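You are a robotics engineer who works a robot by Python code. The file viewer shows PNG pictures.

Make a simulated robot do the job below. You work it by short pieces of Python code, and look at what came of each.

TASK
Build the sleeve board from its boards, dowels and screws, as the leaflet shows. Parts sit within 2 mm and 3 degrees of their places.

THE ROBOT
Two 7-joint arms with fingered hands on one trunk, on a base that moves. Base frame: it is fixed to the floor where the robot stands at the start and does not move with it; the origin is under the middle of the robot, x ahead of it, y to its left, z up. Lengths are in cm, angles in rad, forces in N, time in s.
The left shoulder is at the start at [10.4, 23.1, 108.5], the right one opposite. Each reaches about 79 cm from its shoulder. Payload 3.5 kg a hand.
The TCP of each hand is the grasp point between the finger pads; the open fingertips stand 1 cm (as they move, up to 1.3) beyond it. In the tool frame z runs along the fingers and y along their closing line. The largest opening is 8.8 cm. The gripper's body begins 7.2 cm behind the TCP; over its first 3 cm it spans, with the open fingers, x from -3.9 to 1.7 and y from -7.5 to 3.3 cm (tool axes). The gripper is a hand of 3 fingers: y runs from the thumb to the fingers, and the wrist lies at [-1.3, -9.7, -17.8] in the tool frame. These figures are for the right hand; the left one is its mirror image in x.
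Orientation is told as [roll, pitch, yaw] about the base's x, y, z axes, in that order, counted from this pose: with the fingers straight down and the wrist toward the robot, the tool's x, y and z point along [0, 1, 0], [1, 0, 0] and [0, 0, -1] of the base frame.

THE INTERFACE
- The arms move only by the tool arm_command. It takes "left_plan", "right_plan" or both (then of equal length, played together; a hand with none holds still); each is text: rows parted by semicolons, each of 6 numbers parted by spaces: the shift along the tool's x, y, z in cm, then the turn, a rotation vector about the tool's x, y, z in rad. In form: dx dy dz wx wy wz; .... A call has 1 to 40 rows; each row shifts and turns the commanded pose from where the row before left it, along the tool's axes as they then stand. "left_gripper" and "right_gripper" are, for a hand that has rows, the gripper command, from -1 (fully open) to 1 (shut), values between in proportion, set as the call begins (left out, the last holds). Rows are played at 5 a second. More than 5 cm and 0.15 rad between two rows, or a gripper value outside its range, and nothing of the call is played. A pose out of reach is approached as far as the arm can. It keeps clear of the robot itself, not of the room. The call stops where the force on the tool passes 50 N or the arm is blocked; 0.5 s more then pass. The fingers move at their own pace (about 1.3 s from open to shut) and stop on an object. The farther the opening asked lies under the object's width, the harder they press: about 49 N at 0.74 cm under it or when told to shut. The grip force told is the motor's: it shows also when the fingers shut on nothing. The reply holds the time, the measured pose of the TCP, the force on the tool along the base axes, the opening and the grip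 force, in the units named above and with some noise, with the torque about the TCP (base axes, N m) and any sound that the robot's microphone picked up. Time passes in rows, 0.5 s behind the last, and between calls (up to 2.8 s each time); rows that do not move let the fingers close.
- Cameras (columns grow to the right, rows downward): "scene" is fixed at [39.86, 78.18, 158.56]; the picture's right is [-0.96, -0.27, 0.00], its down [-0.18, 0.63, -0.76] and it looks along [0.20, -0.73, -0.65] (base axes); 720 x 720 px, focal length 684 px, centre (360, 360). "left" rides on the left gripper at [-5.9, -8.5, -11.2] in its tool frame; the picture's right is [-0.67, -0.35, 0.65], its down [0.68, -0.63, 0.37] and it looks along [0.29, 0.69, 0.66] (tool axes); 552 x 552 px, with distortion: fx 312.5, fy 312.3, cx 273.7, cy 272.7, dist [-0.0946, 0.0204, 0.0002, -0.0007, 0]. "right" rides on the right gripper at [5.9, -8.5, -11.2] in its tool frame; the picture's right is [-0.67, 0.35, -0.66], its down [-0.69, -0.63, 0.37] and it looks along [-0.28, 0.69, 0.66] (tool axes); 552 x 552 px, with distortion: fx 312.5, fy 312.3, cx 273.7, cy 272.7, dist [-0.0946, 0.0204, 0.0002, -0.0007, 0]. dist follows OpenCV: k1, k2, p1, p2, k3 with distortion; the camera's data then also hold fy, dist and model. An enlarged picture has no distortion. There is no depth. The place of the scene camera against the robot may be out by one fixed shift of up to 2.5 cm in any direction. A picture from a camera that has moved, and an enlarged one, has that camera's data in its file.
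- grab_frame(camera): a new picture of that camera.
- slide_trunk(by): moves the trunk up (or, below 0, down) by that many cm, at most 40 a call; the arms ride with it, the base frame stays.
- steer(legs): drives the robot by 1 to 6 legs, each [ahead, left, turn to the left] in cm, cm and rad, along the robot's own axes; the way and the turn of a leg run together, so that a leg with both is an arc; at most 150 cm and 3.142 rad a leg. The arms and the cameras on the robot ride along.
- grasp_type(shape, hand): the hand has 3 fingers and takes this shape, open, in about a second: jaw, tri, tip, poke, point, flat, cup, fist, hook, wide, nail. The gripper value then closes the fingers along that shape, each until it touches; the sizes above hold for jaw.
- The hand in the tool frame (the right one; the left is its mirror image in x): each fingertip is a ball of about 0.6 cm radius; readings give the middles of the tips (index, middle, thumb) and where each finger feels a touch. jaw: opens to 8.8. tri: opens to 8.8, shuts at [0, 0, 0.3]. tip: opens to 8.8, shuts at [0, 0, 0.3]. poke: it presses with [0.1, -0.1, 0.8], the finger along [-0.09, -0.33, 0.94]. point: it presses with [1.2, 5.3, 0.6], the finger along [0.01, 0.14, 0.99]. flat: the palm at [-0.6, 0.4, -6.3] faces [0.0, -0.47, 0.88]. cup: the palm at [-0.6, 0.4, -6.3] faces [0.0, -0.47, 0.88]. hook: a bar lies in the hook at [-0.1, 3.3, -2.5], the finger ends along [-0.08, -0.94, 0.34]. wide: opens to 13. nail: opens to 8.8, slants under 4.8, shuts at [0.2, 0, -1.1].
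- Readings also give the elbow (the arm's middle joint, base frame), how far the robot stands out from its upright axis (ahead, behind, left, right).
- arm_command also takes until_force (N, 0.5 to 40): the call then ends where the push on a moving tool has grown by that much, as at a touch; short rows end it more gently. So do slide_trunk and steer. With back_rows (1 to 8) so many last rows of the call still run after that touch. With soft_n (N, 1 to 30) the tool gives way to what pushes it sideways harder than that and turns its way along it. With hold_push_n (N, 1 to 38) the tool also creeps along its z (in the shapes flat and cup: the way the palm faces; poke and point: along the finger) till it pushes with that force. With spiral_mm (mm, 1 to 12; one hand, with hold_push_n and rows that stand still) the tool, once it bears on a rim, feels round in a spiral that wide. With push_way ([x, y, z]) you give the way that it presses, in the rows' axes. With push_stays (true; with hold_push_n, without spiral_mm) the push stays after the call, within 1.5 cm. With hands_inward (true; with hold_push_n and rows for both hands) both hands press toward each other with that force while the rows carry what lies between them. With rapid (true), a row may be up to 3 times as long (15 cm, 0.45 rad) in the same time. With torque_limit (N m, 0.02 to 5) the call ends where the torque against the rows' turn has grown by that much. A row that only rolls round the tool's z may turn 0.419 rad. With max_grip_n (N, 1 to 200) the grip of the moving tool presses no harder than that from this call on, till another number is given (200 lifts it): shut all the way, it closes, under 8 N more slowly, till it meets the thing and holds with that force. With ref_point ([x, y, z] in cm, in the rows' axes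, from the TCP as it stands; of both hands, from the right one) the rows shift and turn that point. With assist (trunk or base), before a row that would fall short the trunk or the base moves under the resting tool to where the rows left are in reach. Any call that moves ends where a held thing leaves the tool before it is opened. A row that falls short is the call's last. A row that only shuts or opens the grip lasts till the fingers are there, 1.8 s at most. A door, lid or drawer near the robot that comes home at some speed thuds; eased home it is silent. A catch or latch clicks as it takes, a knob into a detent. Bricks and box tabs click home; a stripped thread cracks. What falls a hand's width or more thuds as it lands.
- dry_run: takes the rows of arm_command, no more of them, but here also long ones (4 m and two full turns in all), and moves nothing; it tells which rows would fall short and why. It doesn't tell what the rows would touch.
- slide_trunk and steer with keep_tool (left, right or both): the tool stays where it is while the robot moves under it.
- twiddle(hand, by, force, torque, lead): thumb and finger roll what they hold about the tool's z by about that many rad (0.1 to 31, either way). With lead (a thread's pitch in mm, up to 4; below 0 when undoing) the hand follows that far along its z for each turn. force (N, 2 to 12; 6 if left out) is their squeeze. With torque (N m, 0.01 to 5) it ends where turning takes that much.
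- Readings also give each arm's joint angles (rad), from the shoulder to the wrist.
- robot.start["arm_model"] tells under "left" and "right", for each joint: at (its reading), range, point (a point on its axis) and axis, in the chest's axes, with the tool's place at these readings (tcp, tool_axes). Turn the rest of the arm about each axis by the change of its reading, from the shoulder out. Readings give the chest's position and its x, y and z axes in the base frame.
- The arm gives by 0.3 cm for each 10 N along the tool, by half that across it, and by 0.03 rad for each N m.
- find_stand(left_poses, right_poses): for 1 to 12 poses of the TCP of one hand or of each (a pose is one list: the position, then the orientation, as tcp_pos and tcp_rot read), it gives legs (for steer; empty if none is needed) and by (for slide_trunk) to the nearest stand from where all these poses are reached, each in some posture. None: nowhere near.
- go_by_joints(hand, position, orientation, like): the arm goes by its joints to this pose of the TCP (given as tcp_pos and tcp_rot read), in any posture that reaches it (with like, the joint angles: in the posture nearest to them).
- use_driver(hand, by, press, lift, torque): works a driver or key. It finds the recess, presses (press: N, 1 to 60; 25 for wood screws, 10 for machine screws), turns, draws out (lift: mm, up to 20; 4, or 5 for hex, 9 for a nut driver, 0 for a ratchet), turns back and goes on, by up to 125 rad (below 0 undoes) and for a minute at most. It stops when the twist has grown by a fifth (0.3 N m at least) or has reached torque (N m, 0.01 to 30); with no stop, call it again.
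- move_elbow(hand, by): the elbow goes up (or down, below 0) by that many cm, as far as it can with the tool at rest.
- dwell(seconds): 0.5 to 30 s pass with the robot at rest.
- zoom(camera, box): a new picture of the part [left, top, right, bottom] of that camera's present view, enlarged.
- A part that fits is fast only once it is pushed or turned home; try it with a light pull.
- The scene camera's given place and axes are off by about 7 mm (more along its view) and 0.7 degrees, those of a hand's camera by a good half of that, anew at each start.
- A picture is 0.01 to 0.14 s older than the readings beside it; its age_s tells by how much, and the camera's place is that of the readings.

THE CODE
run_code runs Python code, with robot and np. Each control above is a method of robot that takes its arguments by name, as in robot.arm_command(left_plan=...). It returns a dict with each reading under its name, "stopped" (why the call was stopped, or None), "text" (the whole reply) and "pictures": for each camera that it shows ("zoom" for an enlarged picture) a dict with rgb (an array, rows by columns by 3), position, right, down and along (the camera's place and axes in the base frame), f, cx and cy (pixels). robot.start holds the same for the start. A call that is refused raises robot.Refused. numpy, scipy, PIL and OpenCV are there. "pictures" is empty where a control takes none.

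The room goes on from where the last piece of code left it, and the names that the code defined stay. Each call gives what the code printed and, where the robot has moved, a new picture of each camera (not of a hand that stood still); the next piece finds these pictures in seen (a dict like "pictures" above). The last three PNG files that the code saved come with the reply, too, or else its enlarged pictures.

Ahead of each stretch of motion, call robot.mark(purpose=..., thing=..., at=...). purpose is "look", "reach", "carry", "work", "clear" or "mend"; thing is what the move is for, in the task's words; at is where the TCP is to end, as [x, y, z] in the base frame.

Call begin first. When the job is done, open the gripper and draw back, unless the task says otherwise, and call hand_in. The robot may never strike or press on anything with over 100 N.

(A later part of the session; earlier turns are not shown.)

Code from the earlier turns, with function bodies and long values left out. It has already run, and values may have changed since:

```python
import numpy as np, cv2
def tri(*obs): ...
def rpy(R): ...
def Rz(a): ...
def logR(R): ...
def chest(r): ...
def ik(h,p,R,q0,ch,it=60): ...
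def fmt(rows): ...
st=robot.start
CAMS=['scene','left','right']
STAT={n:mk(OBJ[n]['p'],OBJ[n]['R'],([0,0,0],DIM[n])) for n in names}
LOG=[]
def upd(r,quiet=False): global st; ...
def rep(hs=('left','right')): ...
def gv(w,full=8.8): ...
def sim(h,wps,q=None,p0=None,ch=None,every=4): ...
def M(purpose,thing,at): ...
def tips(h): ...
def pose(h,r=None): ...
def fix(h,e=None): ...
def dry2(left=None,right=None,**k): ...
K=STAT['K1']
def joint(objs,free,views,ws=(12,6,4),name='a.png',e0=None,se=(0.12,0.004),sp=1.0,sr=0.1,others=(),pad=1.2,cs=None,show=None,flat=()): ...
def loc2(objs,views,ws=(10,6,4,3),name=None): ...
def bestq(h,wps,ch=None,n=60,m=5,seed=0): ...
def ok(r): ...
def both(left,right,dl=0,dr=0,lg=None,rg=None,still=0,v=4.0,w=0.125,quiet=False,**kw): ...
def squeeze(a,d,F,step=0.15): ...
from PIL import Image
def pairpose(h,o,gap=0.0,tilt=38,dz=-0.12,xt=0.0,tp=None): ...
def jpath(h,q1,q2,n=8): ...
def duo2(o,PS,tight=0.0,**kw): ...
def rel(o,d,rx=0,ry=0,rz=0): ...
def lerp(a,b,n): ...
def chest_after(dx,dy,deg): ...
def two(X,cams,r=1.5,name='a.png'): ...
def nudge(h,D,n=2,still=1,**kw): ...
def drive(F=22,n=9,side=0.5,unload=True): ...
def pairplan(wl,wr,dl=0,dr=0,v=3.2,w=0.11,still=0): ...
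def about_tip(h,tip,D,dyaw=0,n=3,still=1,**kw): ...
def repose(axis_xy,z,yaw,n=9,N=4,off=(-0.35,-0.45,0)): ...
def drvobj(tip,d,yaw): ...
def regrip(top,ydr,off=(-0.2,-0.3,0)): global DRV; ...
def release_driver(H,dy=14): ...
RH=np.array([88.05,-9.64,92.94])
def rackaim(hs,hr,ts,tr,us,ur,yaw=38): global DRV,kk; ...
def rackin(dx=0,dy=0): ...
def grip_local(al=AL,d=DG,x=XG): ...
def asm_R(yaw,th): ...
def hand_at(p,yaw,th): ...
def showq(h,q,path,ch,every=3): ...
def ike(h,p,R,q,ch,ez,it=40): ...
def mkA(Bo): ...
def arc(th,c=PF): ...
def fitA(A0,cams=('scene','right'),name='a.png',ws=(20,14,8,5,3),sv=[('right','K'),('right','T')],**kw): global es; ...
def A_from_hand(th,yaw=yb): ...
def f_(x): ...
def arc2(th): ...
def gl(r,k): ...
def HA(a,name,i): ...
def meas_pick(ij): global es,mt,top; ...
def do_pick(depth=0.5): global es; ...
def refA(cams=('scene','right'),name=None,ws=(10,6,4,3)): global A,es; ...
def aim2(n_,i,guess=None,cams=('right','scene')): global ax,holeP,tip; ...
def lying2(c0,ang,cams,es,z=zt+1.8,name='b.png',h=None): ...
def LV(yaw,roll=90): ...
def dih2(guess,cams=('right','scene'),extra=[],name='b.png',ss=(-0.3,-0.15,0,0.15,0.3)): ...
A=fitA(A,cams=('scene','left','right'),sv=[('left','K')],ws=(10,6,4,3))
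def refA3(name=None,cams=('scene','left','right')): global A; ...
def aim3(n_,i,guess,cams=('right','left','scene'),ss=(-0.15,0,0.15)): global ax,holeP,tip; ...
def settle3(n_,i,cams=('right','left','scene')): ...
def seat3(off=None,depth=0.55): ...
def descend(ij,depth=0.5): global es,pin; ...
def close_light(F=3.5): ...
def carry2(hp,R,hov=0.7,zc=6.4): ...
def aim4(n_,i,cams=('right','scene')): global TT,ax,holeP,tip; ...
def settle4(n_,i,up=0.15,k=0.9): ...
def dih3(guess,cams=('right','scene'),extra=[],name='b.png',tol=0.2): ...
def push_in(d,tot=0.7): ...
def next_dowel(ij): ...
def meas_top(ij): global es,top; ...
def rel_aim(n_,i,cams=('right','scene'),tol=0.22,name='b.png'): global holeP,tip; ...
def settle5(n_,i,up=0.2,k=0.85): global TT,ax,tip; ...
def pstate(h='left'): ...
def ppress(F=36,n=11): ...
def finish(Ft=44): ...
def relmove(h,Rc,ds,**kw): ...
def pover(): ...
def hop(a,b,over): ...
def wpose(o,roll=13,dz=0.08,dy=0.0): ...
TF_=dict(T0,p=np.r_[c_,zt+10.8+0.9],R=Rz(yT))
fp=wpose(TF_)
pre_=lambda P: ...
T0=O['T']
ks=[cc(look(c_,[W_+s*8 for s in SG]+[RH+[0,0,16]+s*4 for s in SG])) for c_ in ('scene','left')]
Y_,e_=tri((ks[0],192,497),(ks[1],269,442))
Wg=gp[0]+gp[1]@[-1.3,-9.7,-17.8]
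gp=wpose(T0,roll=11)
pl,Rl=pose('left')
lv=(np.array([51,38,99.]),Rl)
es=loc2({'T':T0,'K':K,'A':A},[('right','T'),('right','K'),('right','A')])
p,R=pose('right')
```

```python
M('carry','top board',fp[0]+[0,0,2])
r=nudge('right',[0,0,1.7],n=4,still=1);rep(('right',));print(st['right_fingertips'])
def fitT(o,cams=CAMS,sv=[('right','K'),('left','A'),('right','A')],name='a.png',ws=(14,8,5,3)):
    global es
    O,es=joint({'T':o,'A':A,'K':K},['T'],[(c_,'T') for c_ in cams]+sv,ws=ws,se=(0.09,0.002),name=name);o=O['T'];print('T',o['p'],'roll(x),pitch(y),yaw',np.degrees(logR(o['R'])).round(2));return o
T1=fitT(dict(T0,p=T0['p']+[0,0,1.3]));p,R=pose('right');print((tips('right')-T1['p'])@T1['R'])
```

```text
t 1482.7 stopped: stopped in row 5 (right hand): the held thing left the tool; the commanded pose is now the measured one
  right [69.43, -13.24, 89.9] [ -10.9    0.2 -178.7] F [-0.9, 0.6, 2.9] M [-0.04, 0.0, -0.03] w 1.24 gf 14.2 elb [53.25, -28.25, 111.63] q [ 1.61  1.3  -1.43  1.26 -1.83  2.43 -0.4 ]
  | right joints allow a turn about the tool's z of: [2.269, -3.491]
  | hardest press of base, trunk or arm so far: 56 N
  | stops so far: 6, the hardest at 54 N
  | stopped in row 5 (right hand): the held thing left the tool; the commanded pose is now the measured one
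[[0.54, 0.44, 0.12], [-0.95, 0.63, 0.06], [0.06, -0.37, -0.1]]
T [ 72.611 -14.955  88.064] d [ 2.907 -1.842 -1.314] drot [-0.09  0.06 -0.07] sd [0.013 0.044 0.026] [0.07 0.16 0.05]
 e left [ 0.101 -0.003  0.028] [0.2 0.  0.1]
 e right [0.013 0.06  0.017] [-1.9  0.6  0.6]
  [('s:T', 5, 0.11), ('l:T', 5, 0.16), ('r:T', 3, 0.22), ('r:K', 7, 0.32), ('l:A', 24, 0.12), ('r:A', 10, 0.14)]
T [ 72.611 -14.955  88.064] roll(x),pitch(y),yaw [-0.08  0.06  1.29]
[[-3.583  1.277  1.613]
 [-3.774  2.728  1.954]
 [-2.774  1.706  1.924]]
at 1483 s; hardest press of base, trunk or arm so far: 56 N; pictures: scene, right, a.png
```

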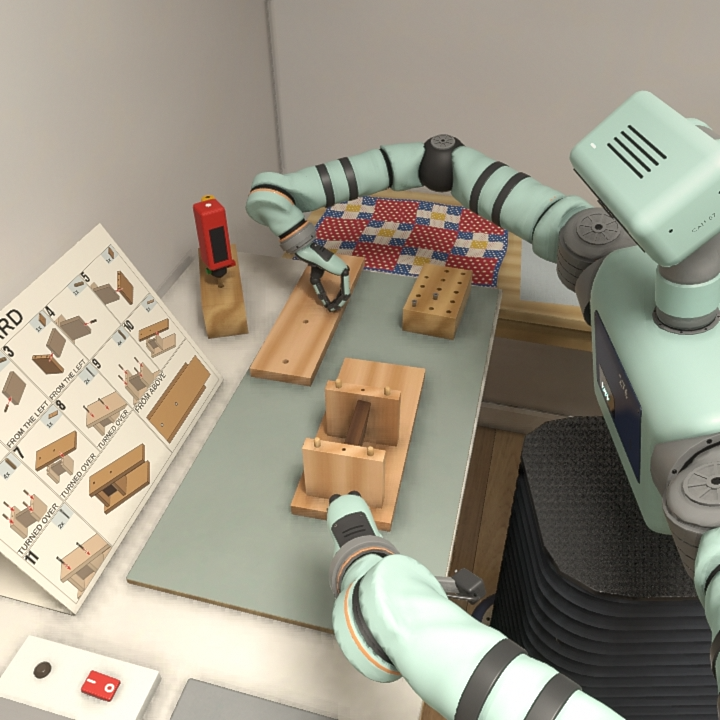

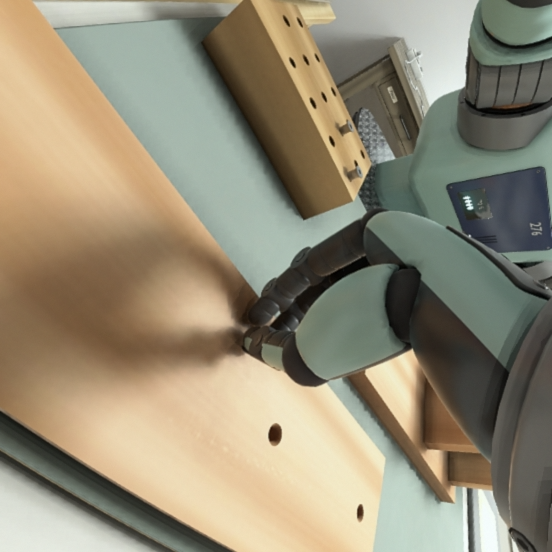

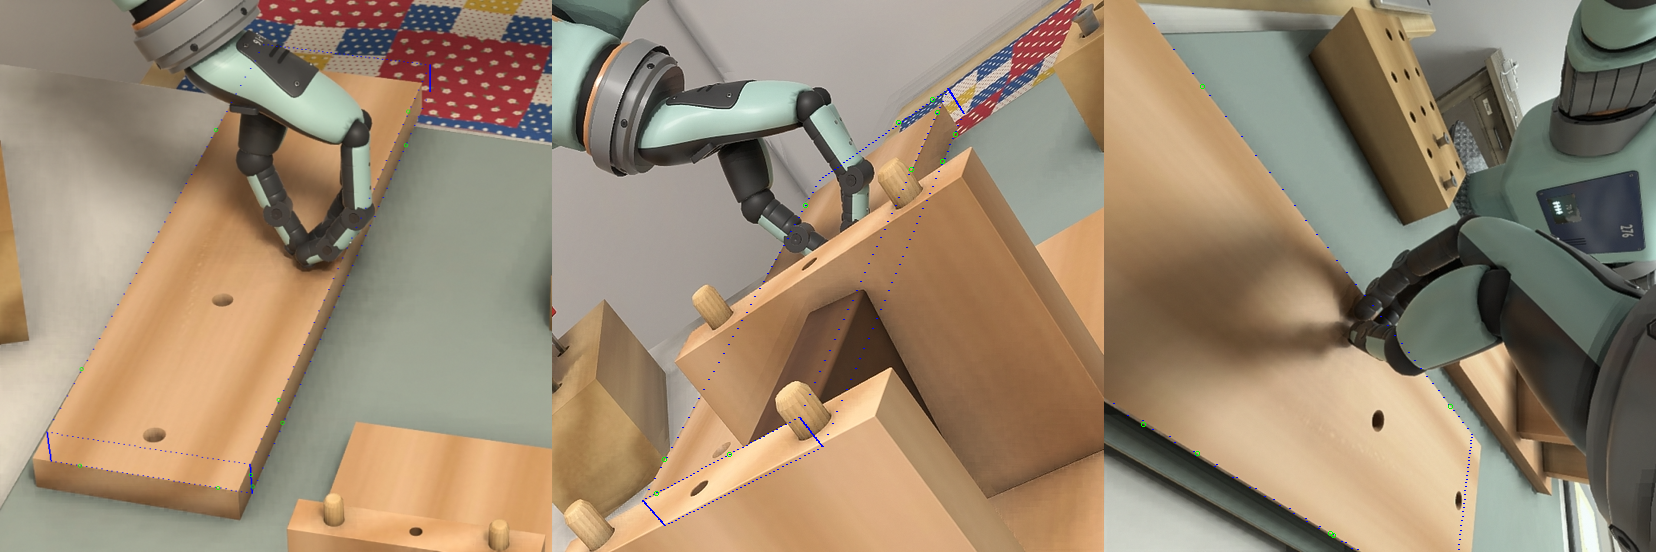

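```python
O,es=joint({'T':dict(T0,p=np.array([72.57,-13.1,88.078])),'A':A,'K':K},['T'],[('scene','T'),('right','T'),('left','T'),('right','K'),('left','A'),('right','A')],ws=(14,8,5,3),se=(0.09,0.002),flat=('T',),name='a.png');T0=O['T'];STAT['T']=T0;print(np.degrees(logR(T0['R'])))
P6=lambda P:list(np.r_[P[0],rpy(P[1])].round(3))
PK={h:pairpose(h,T0,0,tilt=33,dz=0) for h in ('left','right')};PL={h:pairpose(h,TF_,0,tilt=33,dz=0) for h in ('left','right')}
for h in PK: print(h,P6(PK[h]),P6(PL[h]),'wrist',(PK[h][0]+PK[h][1]@[1.3 if h=='left' else -1.3,-9.7,-17.8]).round(1))
up=lambda P,z:(P[0]+[0,0,z],P[1])
print(robot.find_stand(left_poses=[P6(PK['left']),P6(up(PK['left'],12)),P6(PL['left'])],right_poses=[P6(PK['right']),P6(up(PK['right'],12)),P6(PL['right'])])['text'])
for d in ((0,0,0),(0,0,-15),(0,-4,-15),(0,0,-25)):
    c2=chest_after(*d);print('base change',d)
    for h in PK: print(' ',h);bestq(h,[PK[h],up(PK[h],5),(0.6*PK[h][0]+0.4*PL[h][0]+[0,0,9],PK[h][1]),up(PL[h],3),PL[h]],ch=c2,n=30,m=3)
```

```text
T [ 72.561 -13.019  88.078] d [-0.009  0.081  0.   ] drot [ 0.    0.   -0.05] sd [0.009 0.013 1.   ] [5.73 5.73 0.04]
 e left [0.096 0.007 0.031] [0.5 0.2 0. ]
 e right [ 0.02   0.077 -0.006] [-1.3  0.1  0.4]
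  [('s:T', 9, 0.06), ('r:T', 2, 0.13), ('l:T', 5, 0.08), ('r:K', 7, 0.29), ('l:A', 24, 0.13), ('r:A', 10, 0.18)]
[0.   0.   1.32]
left [np.float64(72.744), np.float64(1.587), np.float64(90.978), np.float64(0.168), np.float64(0.571), np.float64(1.663)] [np.float64(56.126), np.float64(25.0), np.float64(101.775), np.float64(0.168), np.float64(0.571), np.float64(1.685)] wrist [ 74.3   3.2 111.2]
right [np.float64(73.884), np.float64(-27.626), np.float64(90.883), np.float64(-0.178), np.float64(0.562), np.float64(-1.732)] [np.float64(57.928), np.float64(-4.18), np.float64(101.68), np.float64(-0.178), np.float64(0.562), np.float64(-1.709)] wrist [ 75.5 -29.2 111.1]
legs: [[0.0, -22.5, 0.0], [0.0, 0.0, -0.262]]
by: 0.0
base change (0, 0, 0)
  left
  none
  right
  marg 0.44 [ 1.96  1.58 -1.99  1.28 -1.74  1.81 -1.83] -> [ 2.31  1.55 -1.75  2.08 -1.66  2.02 -1.01] elbmin 118 sing 1.98
  marg 0.44 [ 1.74  1.6  -1.68  1.28 -1.88  1.91 -1.86] -> [ 2.02  1.55 -1.4   2.08 -1.78  2.16 -1.03] elbmin 116 sing 2.08
  marg 0.30 [ 2.12  1.55 -2.23  1.27 -1.62  1.72 -1.83] -> [ 2.53  1.52 -2.02  2.07 -1.57  1.91 -1.  ] elbmin 120 sing 1.89
base change (0, 0, -15)
  left
  none
  right
  marg 0.53 [ 1.97  1.07 -2.    0.95 -1.61  1.82 -1.93] -> [ 2.34  1.11 -1.78  1.82 -1.53  1.88 -1.08] elbmin 118 sing 1.88
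  marg 0.33 [ 1.68  1.09 -1.35  0.96 -2.2   2.15 -2.02] -> [ 1.81  1.04 -1.05  1.81 -2.15  2.48 -1.23] elbmin 114 sing 2.26
  marg 0.26 [ 2.07  1.02 -2.26  0.95 -1.37  1.71 -1.94] -> [ 2.56  1.04 -2.09  1.81 -1.29  1.68 -1.11] elbmin 120 sing 1.68
base change (0, -4, -15)
  left
  marg 0.55 [ 2.03  0.28 -1.72  0.66 -1.7   1.97 -1.49] -> [ 2.26  1.38 -1.71  1.94 -1.7   2.02 -1.29] elbmin 115 sing 2.02
  marg 0.51 [ 1.94  0.28 -1.43  0.66 -2.07  2.12 -1.54] -> [ 1.92  1.37 -1.27  1.94 -1.94  2.28 -1.35] elbmin 114 sing 2.23
  marg 0.31 [ 1.88  0.27 -1.24  0.66 -2.32  2.22 -1.59] -> [ 1.73  1.32 -1.02  1.93 -2.14  2.48 -1.44] elbmin 113 sing 2.32
  right
  marg 0.68 [ 1.93  1.06 -1.85  1.03 -1.72  1.87 -1.82] -> [ 2.23  1.01 -1.59  1.77 -1.61  1.96 -1.  ] elbmin 118 sing 1.96
  marg 0.40 [ 1.72  1.07 -1.4   1.03 -2.15  2.12 -1.9 ] -> [ 1.88  0.94 -1.11  1.76 -2.09  2.41 -1.12] elbmin 114 sing 2.23
  marg 0.19 [ 2.14  0.96 -2.34  1.02 -1.26  1.64 -1.84] -> [ 2.62  0.9  -2.16  1.76 -1.15  1.59 -1.08] elbmin 121 sing 1.59
base change (0, 0, -25)
  left
  marg 0.42 [ 1.87  0.54 -1.39  0.96 -2.06  2.09 -1.3 ] -> [ 1.88  1.55 -1.23  2.09 -1.87  2.26 -1.19] elbmin 114 sing 2.19
  marg 0.42 [ 1.98  0.54 -1.65  0.96 -1.74  1.92 -1.25] -> [ 2.23  1.57 -1.64  2.09 -1.72  2.08 -1.15] elbmin 117 sing 2.02
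  marg 0.39 [ 2.09  0.52 -1.9   0.96 -1.46  1.77 -1.25] -> [ 2.54  1.54 -2.03  2.09 -1.6   1.92 -1.13] elbmin 119 sing 1.87
  right
  marg 0.26 [ 1.85  0.65 -1.61  0.46 -2.03  2.1  -2.22] -> [ 2.02  0.82 -1.28  1.61 -1.97  2.27 -1.25] elbmin 113 sing 2.24
  marg 0.21 [ 1.98  0.6  -2.3   0.46 -1.29  1.91 -2.2 ] -> [ 2.58  0.76 -2.1   1.61 -1.15  1.64 -1.25] elbmin 113 sing 1.64
  marg 0.16 [ 1.77  0.64 -1.28  0.46 -2.41  2.22 -2.28] -> [ 1.83  0.74 -0.99  1.61 -2.43  2.68 -1.48] elbmin 112 sing 2.33
at 1483 s; hardest press of base, trunk or arm so far: 56 N; pictures: scene, a.png
```

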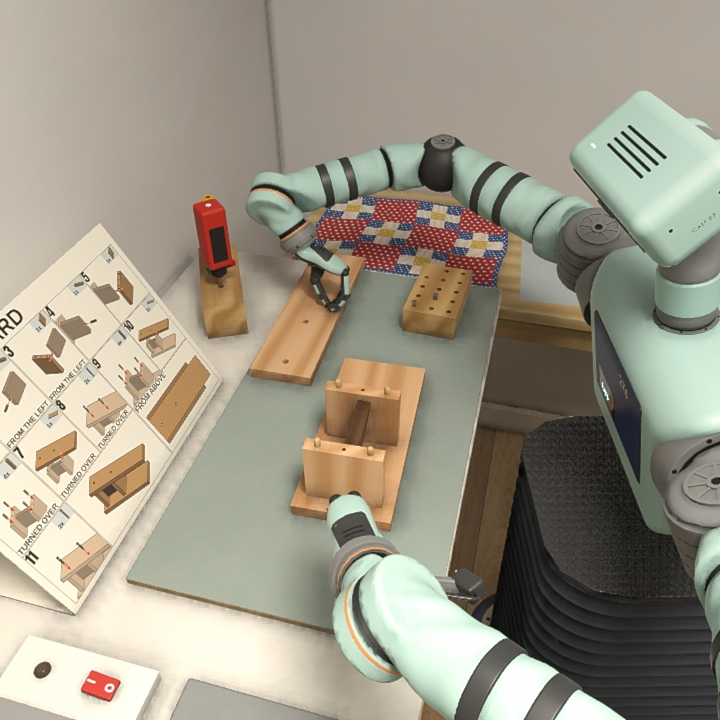

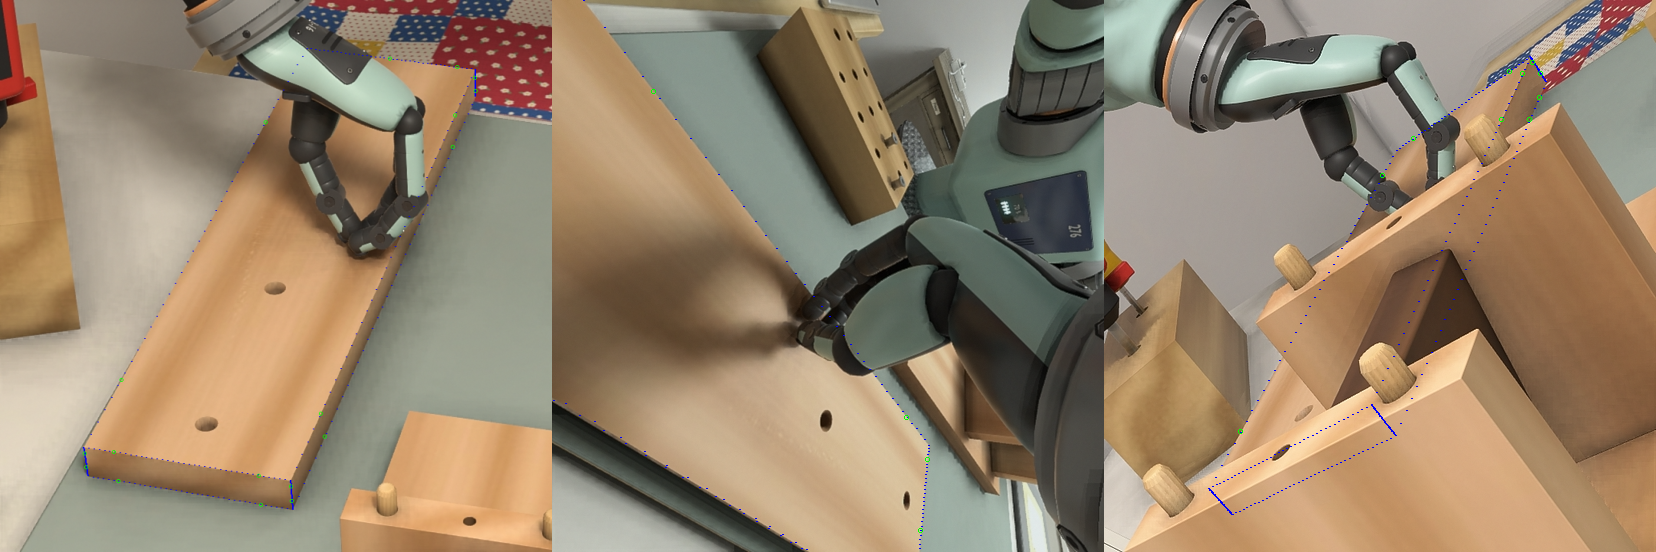

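```python
TURN=-21.5;c2=chest_after(0,0,TURN);b0=np.r_[st['robot x, y, heading'][:2],0]
for h in PK: print(h);o_=bestq(h,[PK[h],up(PK[h],5),(0.6*PK[h][0]+0.4*PL[h][0]+[0,0,9],PK[h][1]),up(PL[h],3),PL[h]],ch=c2,n=50,m=8)
pre_=lambda P:(b0+Rz(-TURN)@(P[0]-b0),Rz(-TURN)@P[1])
hl_=pairpose('left',T0,0.9,tilt=33,dz=0);LH=pre_((hl_[0]+[-2,0,12],hl_[1]));print(P6(LH))
ch=chest(st);pl,Rl=pose('left');L1=(pl+[1,-2,7],Rl);q1=sim('left',[L1],every=99)
q2,e,_=ik('left',*LH,np.array([2.1,0.5,-1.65,1.0,-1.75,2.1,-1.25]),ch);print(q2,e);jpath('left',q1,q2,10)
hr_=pairpose('right',T0,0.9,tilt=33,dz=0);RV=(np.array([68,-12,103.]),Rz(-TURN)@hr_[1]);pr,Rr=pose('right')
print(dry2(right=[(pr+[0,0,4],Rr),RV])[:150]);q=sim('right',[(pr+[0,0,4],Rr),RV]);print('after',b0+Rz(TURN)@(RV[0]-b0))
```

```text
left
  marg 0.48 [ 1.92  0.4  -1.44  0.8  -2.02  2.08 -1.38] -> [ 1.93  1.45 -1.28  2.04 -1.86  2.23 -1.19] elbmin 114 sing 2.18
  marg 0.48 [ 2.01  0.4  -1.69  0.8  -1.71  1.94 -1.34] -> [ 2.24  1.47 -1.66  2.04 -1.69  2.03 -1.15] elbmin 116 sing 2.03
  marg 0.33 [ 2.12  0.37 -1.99  0.8  -1.36  1.79 -1.35] -> [ 2.61  1.41 -2.13  2.03 -1.49  1.81 -1.14] elbmin 118 sing 1.81
  marg 0.30 [ 1.83  0.38 -1.21  0.8  -2.32  2.23 -1.46] -> [ 1.66  1.38 -0.93  2.03 -2.09  2.49 -1.29] elbmin 112 sing 2.33
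  marg 0.04 [ 2.27 -0.24  2.47  0.79  0.46  1.93 -2.08] -> [ 2.85 -0.2   2.47  2.02  0.34  1.66 -2.82] elbmin 116 sing 1.66
  marg 0.03 [ 2.23  0.29 -2.34  0.8  -0.95  1.68 -1.42] -> [ 2.89  1.25 -2.54  2.02 -1.24  1.57 -1.2 ] elbmin 120 sing 1.57
  marg 0.03 [ 2.22 -0.29  2.3   0.8  -1.25 -2.01  2.33] -> [ 2.65 -0.37  2.18  2.03 -1.51 -1.94  1.3 ] elbmin 115 sing 1.94
  marg 0.03 [ 2.14 -0.34  2.04  0.8   0.68  2.15 -2.25] -> [ 2.75 -0.3   2.32  2.02  0.36  1.81 -2.97] elbmin 113 sing 1.81
right
  marg 0.60 [ 1.9   0.83 -1.81  0.7  -1.78  1.97 -2.06] -> [ 2.18  0.94 -1.54  1.69 -1.69  2.03 -1.14] elbmin 115 sing 2.03
  marg 0.47 [ 1.8   0.84 -1.52  0.7  -2.09  2.1  -2.1 ] -> [ 1.96  0.9  -1.21  1.69 -2.03  2.34 -1.23] elbmin 114 sing 2.21
  marg 0.21 [ 2.04  0.76 -2.32  0.69 -1.26  1.79 -2.07] -> [ 2.6   0.84 -2.15  1.68 -1.15  1.61 -1.22] elbmin 118 sing 1.61
  marg 0.11 [ 1.7   0.82 -1.21  0.7  -2.44  2.26 -2.19] -> [ 1.78  0.82 -0.95  1.68 -2.46  2.73 -1.47] elbmin 112 sing 2.36
  marg 0.03 [ 1.64  0.79 -1.01  0.7  -2.68  2.37 -2.28] -> [ 1.76  0.8  -0.91  1.68 -2.56  2.82 -1.54] elbmin 111 sing 2.47
[np.float64(68.479), np.float64(24.534), np.float64(102.978), np.float64(0.168), np.float64(0.571), np.float64(2.038)]
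0 [ 51.2  37.2 102.6] q [ 1.46  1.7  -1.04  2.09  2.74 -0.81 -0.5 ] elb [ 17.  63. 114.] wr [ 44.  52. 115.] err 0.000
1 [ 51.9  36.2 106. ] q [ 1.55  1.67 -1.03  2.05  2.72 -0.88 -0.36] elb [ 19.  62. 115.] wr [ 45.  51. 118.] err 0.000
[ 2.213  0.493 -1.68   0.838 -1.743  2.199 -1.472] 3.612134102219667e-05
   [[55, 32, 107], [49, 40, 103], [41, 43, 114]] elb [ 19.  62. 115.] wr [ 45.  51. 118.]
   [[65, 35, 110], [59, 43, 105], [47, 43, 111]] elb [ 22.  62. 115.] wr [ 48.  50. 118.]
   [[72, 37, 115], [68, 45, 109], [54, 44, 111]] elb [ 26.  61. 114.] wr [ 52.  49. 118.]
   [[75, 35, 121], [74, 44, 116], [61, 44, 111]] elb [ 29.  60. 114.] wr [ 55.  48. 118.]
   [[75, 30, 124], [76, 40, 122], [66, 43, 113]] elb [ 32.  58. 115.] wr [ 58.  46. 118.]
   [[73, 23, 124], [76, 33, 125], [70, 40, 115]] elb [ 35.  55. 116.] wr [ 61.  44. 118.]
   [[69, 17, 119], [74, 26, 125], [72, 36, 116]] elb [ 38.  52. 116.] wr [ 64.  41. 119.]
   [[67, 15, 111], [72, 19, 120], [74, 32, 117]] elb [ 40.  49. 117.] wr [ 66.  38. 120.]
   [[66, 17, 104], [70, 16, 114], [75, 29, 116]] elb [ 41.  46. 118.] wr [ 68.  34. 121.]
   [[66, 22, 99], [70, 17, 108], [76, 27, 115]] elb [ 42.  42. 119.] wr [ 69.  30. 122.]
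   [[66, 28, 99], [71, 20, 105], [76, 26, 116]] elb [ 43.  38. 120.] wr [ 69.  27. 123.]
every row is in reach
right fingertips at the last pose, as now bent (base frame): [[68.6, -12.2, 102.5], [67.2, -12.7, 102.6], [67.9, -11.3, 103.3]]
0 [ 69.4 -13.2  93.9] q [ 1.72  1.31 -1.49  1.24 -1.88  2.56 -0.48] elb [ 53. -28. 113.] wr [ 79. -15. 112.] err 0.000
4 [ 69.  -12.9  96.3] q [ 1.88  1.35 -1.62  1.35 -1.98  2.58 -0.95] elb [ 53. -28. 116.] wr [ 77. -13. 115.] err 0.000
8 [ 68.7 -12.6  98.8] q [ 2.    1.4  -1.67  1.46 -2.04  2.52 -1.33] elb [ 51. -29. 118.] wr [ 75. -12. 118.] err 0.000
12 [ 68.3 -12.2 101.2] q [ 2.08  1.47 -1.67  1.57 -2.05  2.4  -1.67] elb [ 50. -30. 119.] wr [ 72. -12. 121.] err 0.000
15 [ 68. -12. 103.] q [ 2.11  1.52 -1.64  1.63 -2.03  2.3  -1.93] elb [ 48. -31. 120.] wr [ 70. -13. 123.] err 0.000
after [ 56.888 -31.329 103.   ]
at 1483 s; hardest press of base, trunk or arm so far: 56 N; pictures: scene
```

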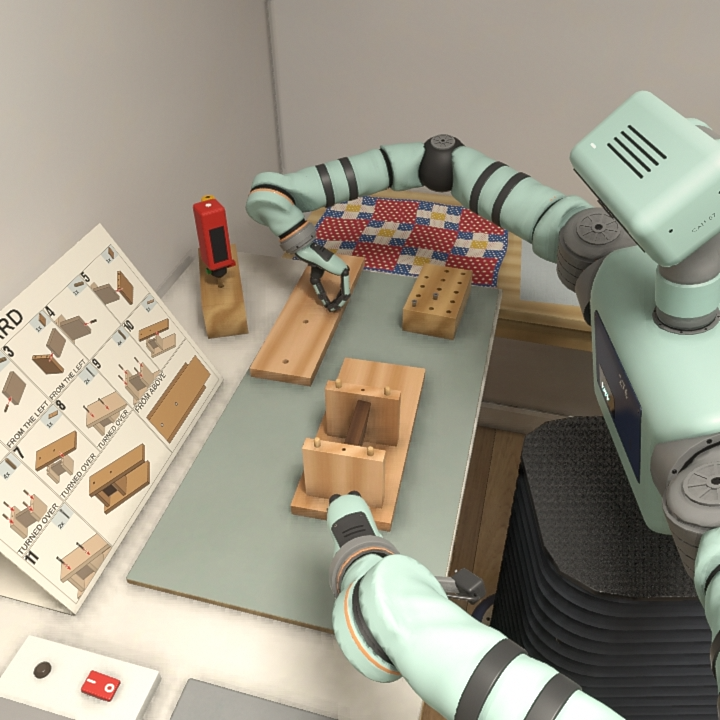

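```python
M('mend','top board',RV[0])
r=both([L1],[(pr+[0,0,4],Rr,2),RV],quiet=True)
for h in ('left','right'): r=upd(robot.grasp_type(shape='jaw',hand=h),True)
M('reach','top board',LH[0])
r=upd(robot.go_by_joints(hand='left',position=[float(v) for v in LH[0]],orientation=[float(v) for v in rpy(LH[1])],like=[float(v) for v in q2]),True);rep()
print(st['left_fingertips'],st['right_fingertips'])
```

```text
t 1494.8 stopped: None
  left [68.45, 24.5, 103.01] [  9.9  32.9 116.9] F [0.2, 0.5, 0.0] M [-0.01, -0.04, 0.0] w 8.21 gf 0.1 elb [42.51, 37.82, 120.93] q [ 2.25  0.52 -1.73  0.88 -1.66  2.16 -1.44]
  right [68.08, -12.04, 102.93] [-10.4  32.3 -77.9] F [0.0, 0.3, 0.1] M [-0.03, 0.03, 0.01] w 8.21 gf 0.1 elb [48.27, -31.55, 119.61] q [ 2.13  1.53 -1.62  1.64 -2.04  2.33 -1.94]
  | hardest press of base, trunk or arm so far: 56 N
  | stops so far: 6, the hardest at 54 N
[[-0.51, 4.9, 0.26], [0.91, 5.06, 0.28], [0.03, -5.03, 0.07]] [[0.53, 5.0, 0.22], [-0.91, 5.04, 0.42], [-0.03, -4.92, 0.07]]
at 1495 s; hardest press of base, trunk or arm so far: 56 N; pictures: scene, right, left
```

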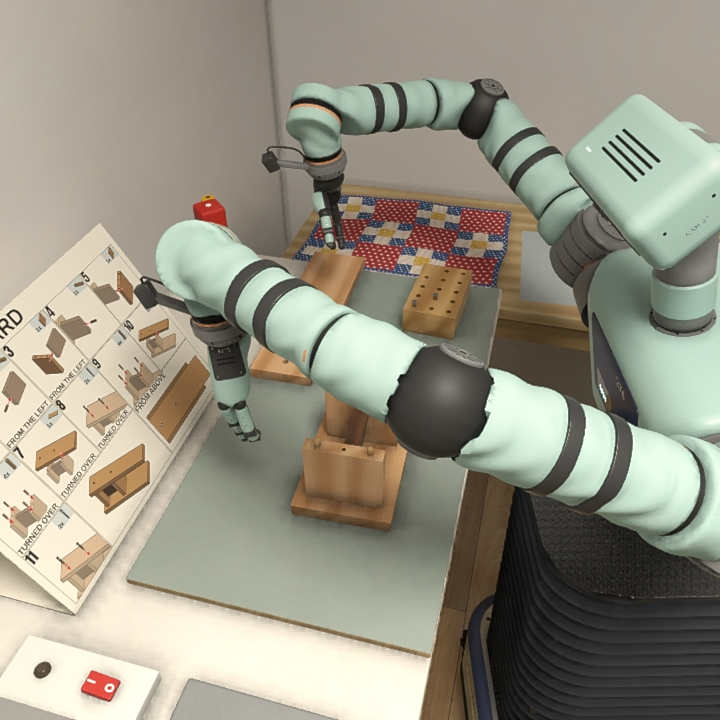

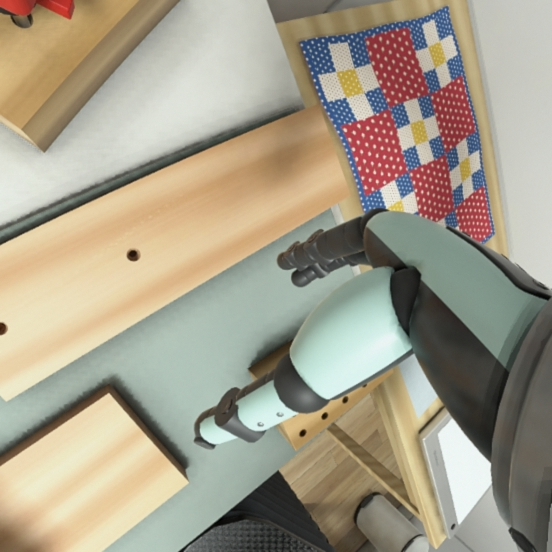

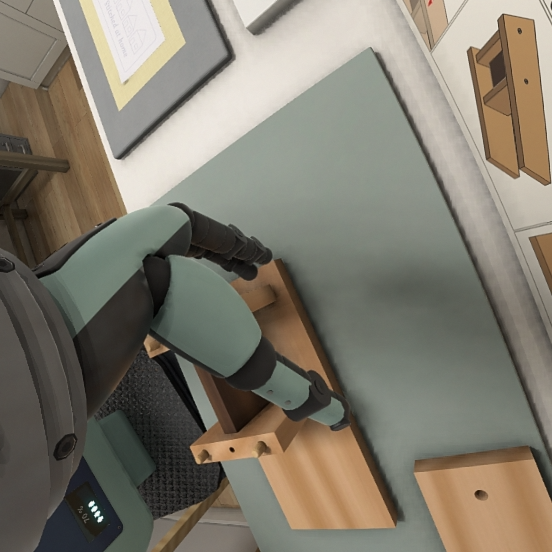

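```python
print([l for l in st['text'].split('\n') if 'stands out' in l or 'robot x' in l]);print([ (gl(r,'robot x, y, heading'),[l for l in r['text'].split('\n') if 'stands out' in l]) for r in (LOG[0],LOG[260])])
z=robot.zoom(camera='scene',box=[400,420,700,720])['pictures']['zoom'];Image.fromarray(z['rgb']).save('a.png')
```

```text
['robot x, y, heading: [11.53, 7.6, 0.27]', 'stands out: [69.3, 25.9, 29.6, 54.9]']
[('[0.19, -0.13, -0.002]', ['stands out: [57.3, 23.4, 57.5, 52.2]']), ('[9.46, 7.45, -0.007]', ['stands out: [68.9, 26.2, 58.0, 30.6]'])]
at 1497 s; hardest press of base, trunk or arm so far: 56 N; pictures: a.png
```

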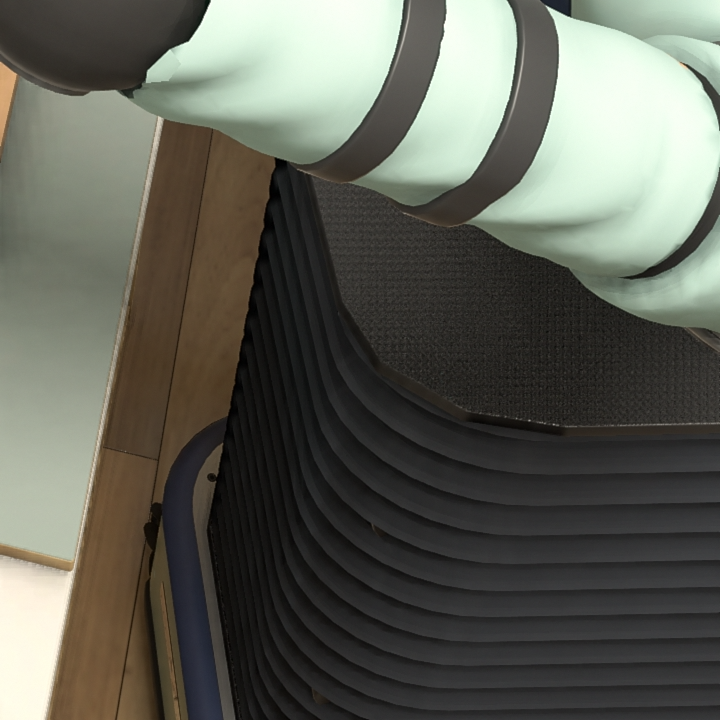

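```python
M('reach','top board',PK['left'][0])
r=upd(robot.steer(legs=[[0,0,float(np.radians(TURN))]]),True);print(st['robot x, y, heading'],r['stopped'])
H_={h:pairpose(h,T0,0.8,tilt=33,dz=0) for h in PK}
wl=[(H_['left'][0]+[0,0,4],H_['left'][1],2.5),(H_['left'][0]+[0,0,0.6],H_['left'][1],1.2)]
wr=[(H_['right'][0]+[-2,0,7],H_['right'][1]),(H_['right'][0]+[0,0,3.5],H_['right'][1],2.2),(H_['right'][0]+[0,0,0.6],H_['right'][1],1.2)]
r=both(wl,wr,still=1)
O,es=joint({'T':T0,'A':A,'K':K},['T'],[('scene','T'),('right','T'),('left','T'),('right','K'),('left','A')],ws=(10,6,4,3),se=(0.09,0.002),flat=('T',),name='a.png');T0=O['T']
for h in PK: fix(h,es[h]);print(h,((tips(h)-T0['p'])@T0['R']).round(2).tolist())
```

```text
[11.7, 7.58, -0.104] None
rows 11
t 1503.1 stopped: None
  left [72.7, 2.33, 91.63] [ 9.3 32.8 95.4] F [0.5, 0.0, 0.6] M [0.0, 0.0, -0.03] w 8.21 gf 0.0 elb [53.79, 24.56, 114.9] q [ 2.05  0.46 -1.7   0.9  -1.68  1.92 -1.3 ]
  right [73.9, -28.47, 91.54] [-10.1  32.3 -99.1] F [-0.4, 0.4, 0.5] M [-0.01, 0.02, 0.02] w 8.21 gf 0.0 elb [46.39, -30.54, 112.78] q [ 1.86  0.89 -1.62  0.76 -1.99  2.07 -2.08]
  | left joints allow a turn about the tool's z of: [2.094, -0.349]
  | right joints allow a turn about the tool's z of: [0.175, -1.396]
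  | hardest press of base, trunk or arm so far: 56 N
  | stops so far: 6, the hardest at 54 N
T [ 72.565 -13.017  88.078] d [ 0.004  0.001 -0.   ] drot [ 0.  0. -0.] sd [0.01  0.012 1.   ] [5.73 5.73 0.03]
 e left [ 0.045 -0.026  0.041] [ 0.8  1.1 -0.5]
 e right [ 0.08  -0.027  0.09 ] [ 1.3 -0.   2.2]
  [('s:T', 8, 0.11), ('r:T', 4, 0.16), ('l:T', 4, 0.14), ('r:K', 5, 0.09), ('l:A', 9, 0.12)]
est left [72.743  2.272 91.616] [ 9.41 32.79 95.42] read [72.7, 2.33, 91.63]
left [[0.71, 19.24, 0.6], [-0.71, 19.39, 0.69], [0.79, 11.03, 6.21]]
est right [ 73.804 -28.42   91.629] [-10.12  32.21 -99.15] read [73.9, -28.47, 91.54]
right [[0.62, -19.51, 0.62], [-0.82, -19.31, 0.65], [1.61, -11.29, 6.12]]
at 1509 s; hardest press of base, trunk or arm so far: 56 N; pictures: scene, right, left, a.png
```

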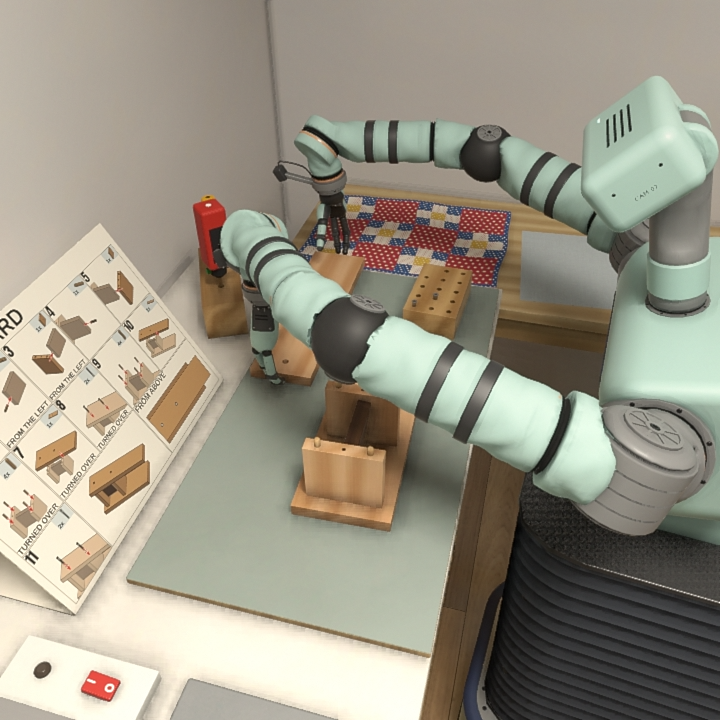

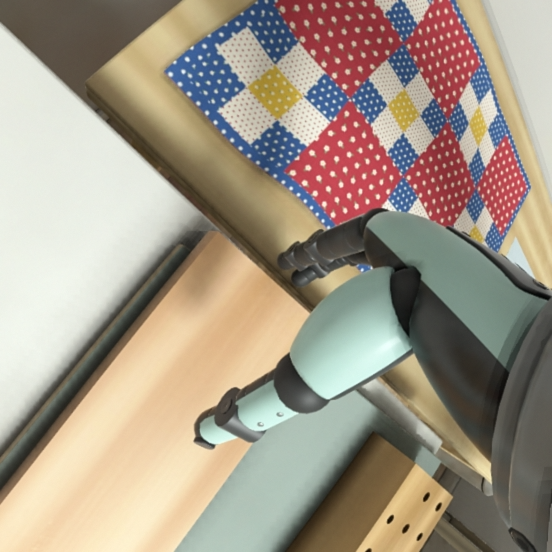

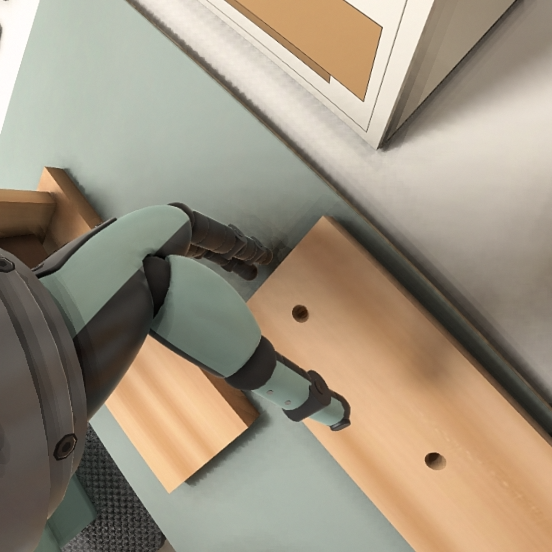

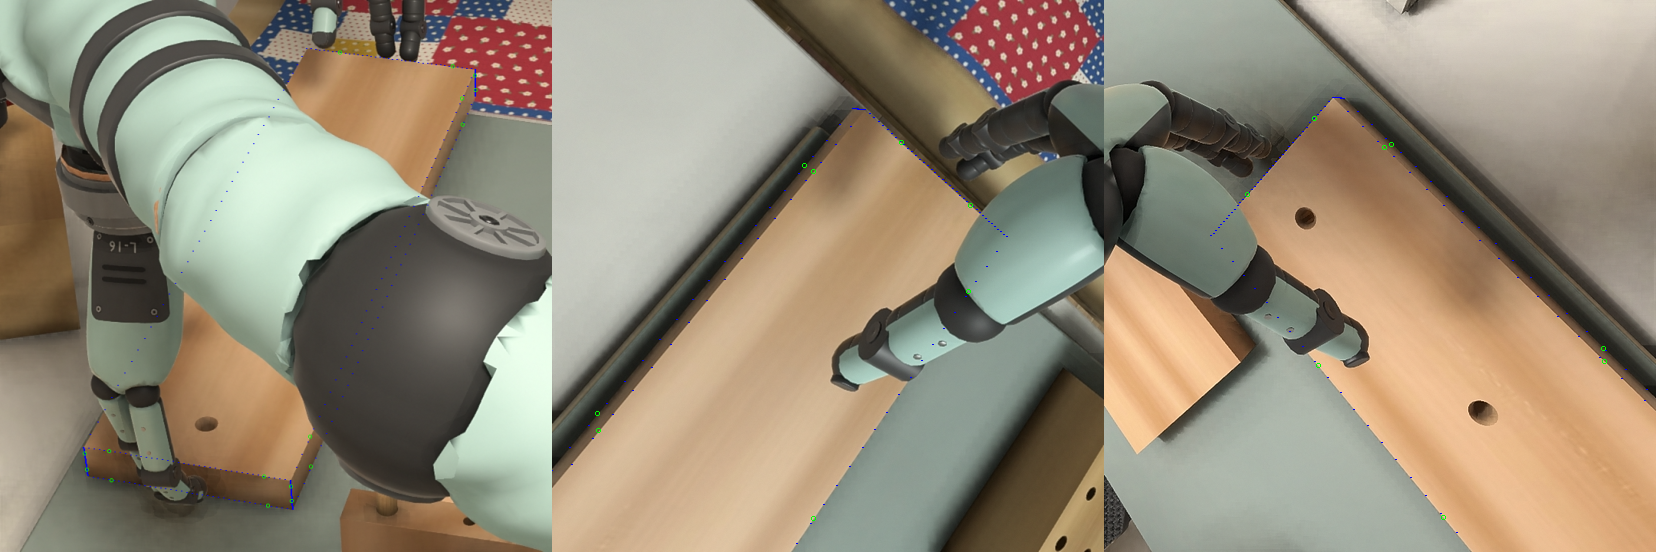

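```python
G_={h:pairpose(h,T0,0.25,tilt=33,dz=-0.02) for h in PK}
r=both([(G_['left'][0],G_['left'][1],0.4)],[(G_['right'][0],G_['right'][1],0.4)],quiet=True)
es=loc2({'T':T0,'A':A,'K':K},[('right','T'),('left','T'),('right','K'),('left','A')])
for h in PK: fix(h,es[h]);print(h,((tips(h)-T0['p'])@T0['R']).round(2).tolist(),st[h+'_contact_force'])
M('work','top board',PK['left'][0]);r=squeeze(T0['R'][:,1],1.1,11.5,0.1);print(st['left_touch'],st['right_touch'])
```

```text
e left [ 0.033  0.07  -0.001] [-0.2  1.6 -0.6]
 e right [-0.068  0.029 -0.031] [-0.8  0.8  1.5]
  [('r:T', 4, 0.11), ('l:T', 4, 0.18), ('r:K', 5, 0.14), ('l:A', 9, 0.09)]
est left [72.774  1.819 90.859] [ 9.47 32.72 94.96] read [72.8, 1.74, 90.83]
left [[0.76, 18.79, -0.15], [-0.66, 18.95, -0.06], [0.78, 10.57, 5.45]] [-0.4, 0.4, -0.3]
est right [ 73.939 -27.952  90.783] [-10.12  32.26 -99.2 ] read [73.96, -27.88, 90.76]
right [[0.76, -19.04, -0.23], [-0.68, -18.84, -0.2], [1.75, -10.83, 5.28]] [-0.2, 1.0, -0.6]
t 1520.2 stopped: None
  left [72.68, 1.04, 91.03] [ 9.4 32.1 94.9] F [-1.3, 7.5, 0.1] M [0.28, 0.04, -0.05] w 8.06 gf 0.0 elb [53.72, 22.86, 114.21] q [ 2.04  0.4  -1.71  0.82 -1.68  1.93 -1.33]
  right [73.88, -27.15, 90.89] [-10.   31.9 -99.1] F [0.7, -8.2, -1.5] M [-0.15, -0.02, 0.12] w 8.21 gf 0.1 elb [46.43, -30.68, 112.35] q [ 1.85  0.88 -1.61  0.79 -1.99  2.05 -2.03]
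  | left_touch: [[-0.62, 4.88, 0.34], [0.95, 4.89, 0.45], -]
  | right_touch: [[0.49, 4.77, 0.41], [-0.9, 4.98, 0.4], -]
  | left joints allow a turn about the tool's z of: [2.094, -0.175]
  | right joints allow a turn about the tool's z of: [0.175, -1.571]
  | hardest press of base, trunk or arm so far: 56 N
  | stops so far: 6, the hardest at 54 N
thumb distance 18.40631666726766
[[-0.62, 4.88, 0.34], [0.95, 4.89, 0.45], None] [[0.49, 4.77, 0.41], [-0.9, 4.98, 0.4], None]
at 1520 s; hardest press of base, trunk or arm so far: 56 N; pictures: scene, right, left, 4440_zoom.png, 4441_zoom.png, 4442_zoom.png
```

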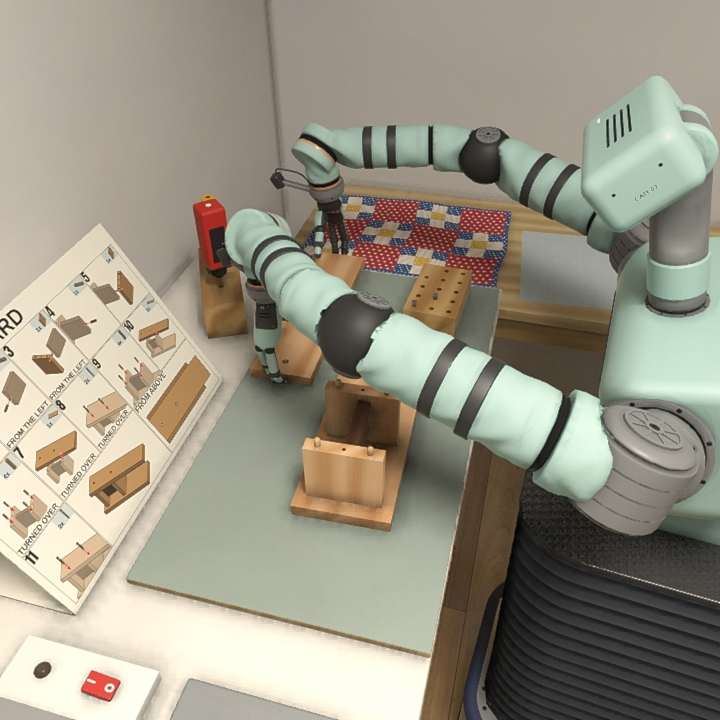

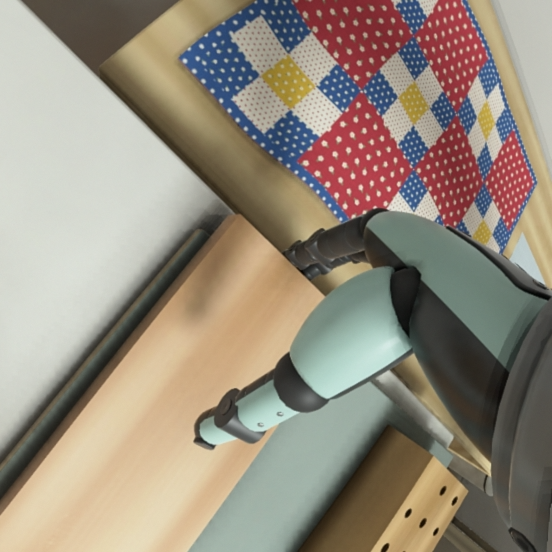

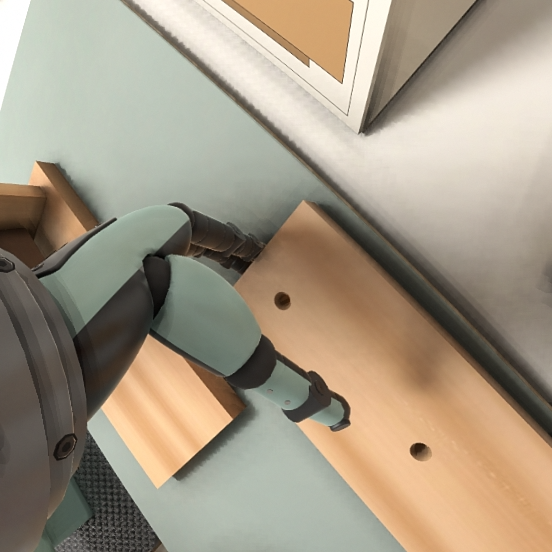

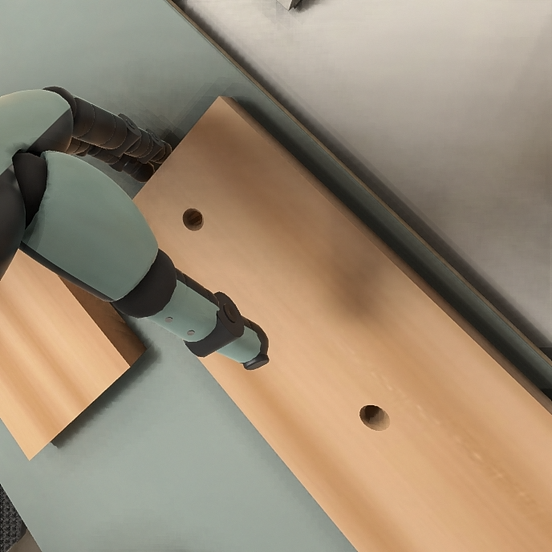

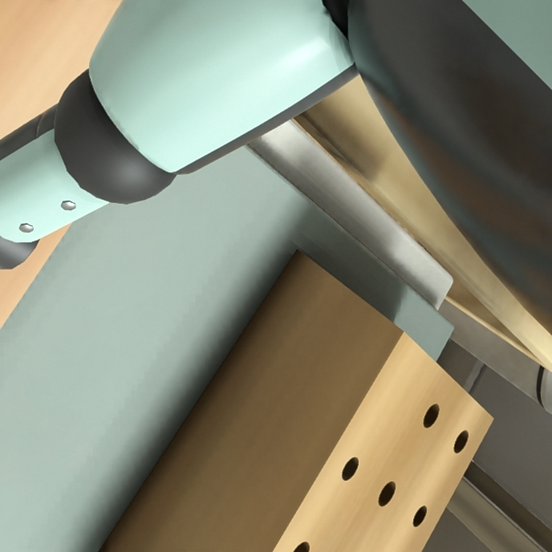

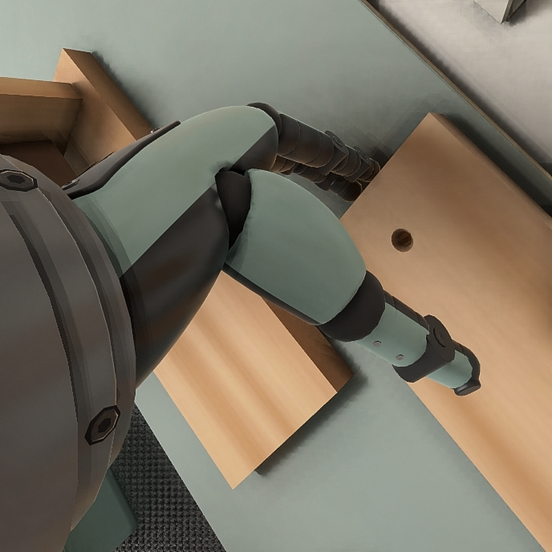

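```python
M('carry','top board',PL['left'][0]+[0,0,2])
a_=(T0['p'],T0['R']);r=duo2(T0,[a_,a_]+lerp(a_,rel(T0,[0,0,2.0]),5),tight=0.33);rep()
T1=fitT(dict(T0,p=T0['p']+[0,0,1.9]),sv=[('right','K'),('left','A')])
for h in PK: fix(h,es[h]);print(h,((tips(h)-T1['p'])@T1['R']).round(2).tolist())
```

```text
t 1522.2 None []
t 1522.2 stopped: None
  left [72.79, 1.01, 92.81] [ 9.7 31.6 95.2] F [-0.1, 20.9, -1.6] M [0.46, -0.02, -0.09] w 8.23 gf 0.1 elb [53.19, 22.47, 115.02] q [ 2.08  0.39 -1.73  0.78 -1.68  1.99 -1.37]
  right [73.9, -27.22, 92.87] [ -9.8  31.2 -98.8] F [-0.6, -21.1, -2.5] M [-0.5, -0.04, 0.21] w 8.09 gf 0.1 elb [46.21, -30.67, 113.55] q [ 1.9   0.89 -1.64  0.79 -2.    2.09 -2.05]
  | left_touch: [[-0.49, 4.91, 0.27], [0.88, 4.82, 0.5], -]
  | right_touch: [[0.57, 4.61, 0.33], [-1.0, 4.76, 0.47], -]
  | left joints allow a turn about the tool's z of: [2.269, -0.175]
  | right joints allow a turn about the tool's z of: [0.175, -1.571]
  | hardest press of base, trunk or arm so far: 56 N
  | stops so far: 6, the hardest at 54 N
T [ 72.614 -13.139  90.033] d [ 0.049 -0.122  0.055] drot [-0.08  1.66 -0.29] sd [0.011 0.024 0.02 ] [0.04 0.16 0.04]
 e left [ 0.043 -0.021  0.029] [-0.1  0.5  0. ]
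 e right [ 0.106  0.06  -0.109] [-1.4  0.6  0.8]
  [('s:T', 8, 0.06), ('l:T', 4, 0.11), ('r:T', 4, 0.18), ('r:K', 5, 0.12), ('l:A', 7, 0.09)]
T [ 72.614 -13.139  90.033] roll(x),pitch(y),yaw [-0.06  1.66  1.03]
est left [72.822  1.072 92.838] [ 9.7  31.57 95.08] read [72.79, 1.01, 92.81]
left [[0.64, 18.36, -0.03], [-0.75, 18.45, -0.05], [0.57, 9.89, 5.41]]
est right [ 73.783 -27.334  92.687] [ -9.9   31.01 -98.77] read [73.9, -27.22, 92.87]
right [[0.69, -18.37, -0.05], [-0.7, -18.22, -0.17], [1.6, -9.99, 5.16]]
at 1528 s; hardest press of base, trunk or arm so far: 56 N; pictures: scene, right, left, a.png
```

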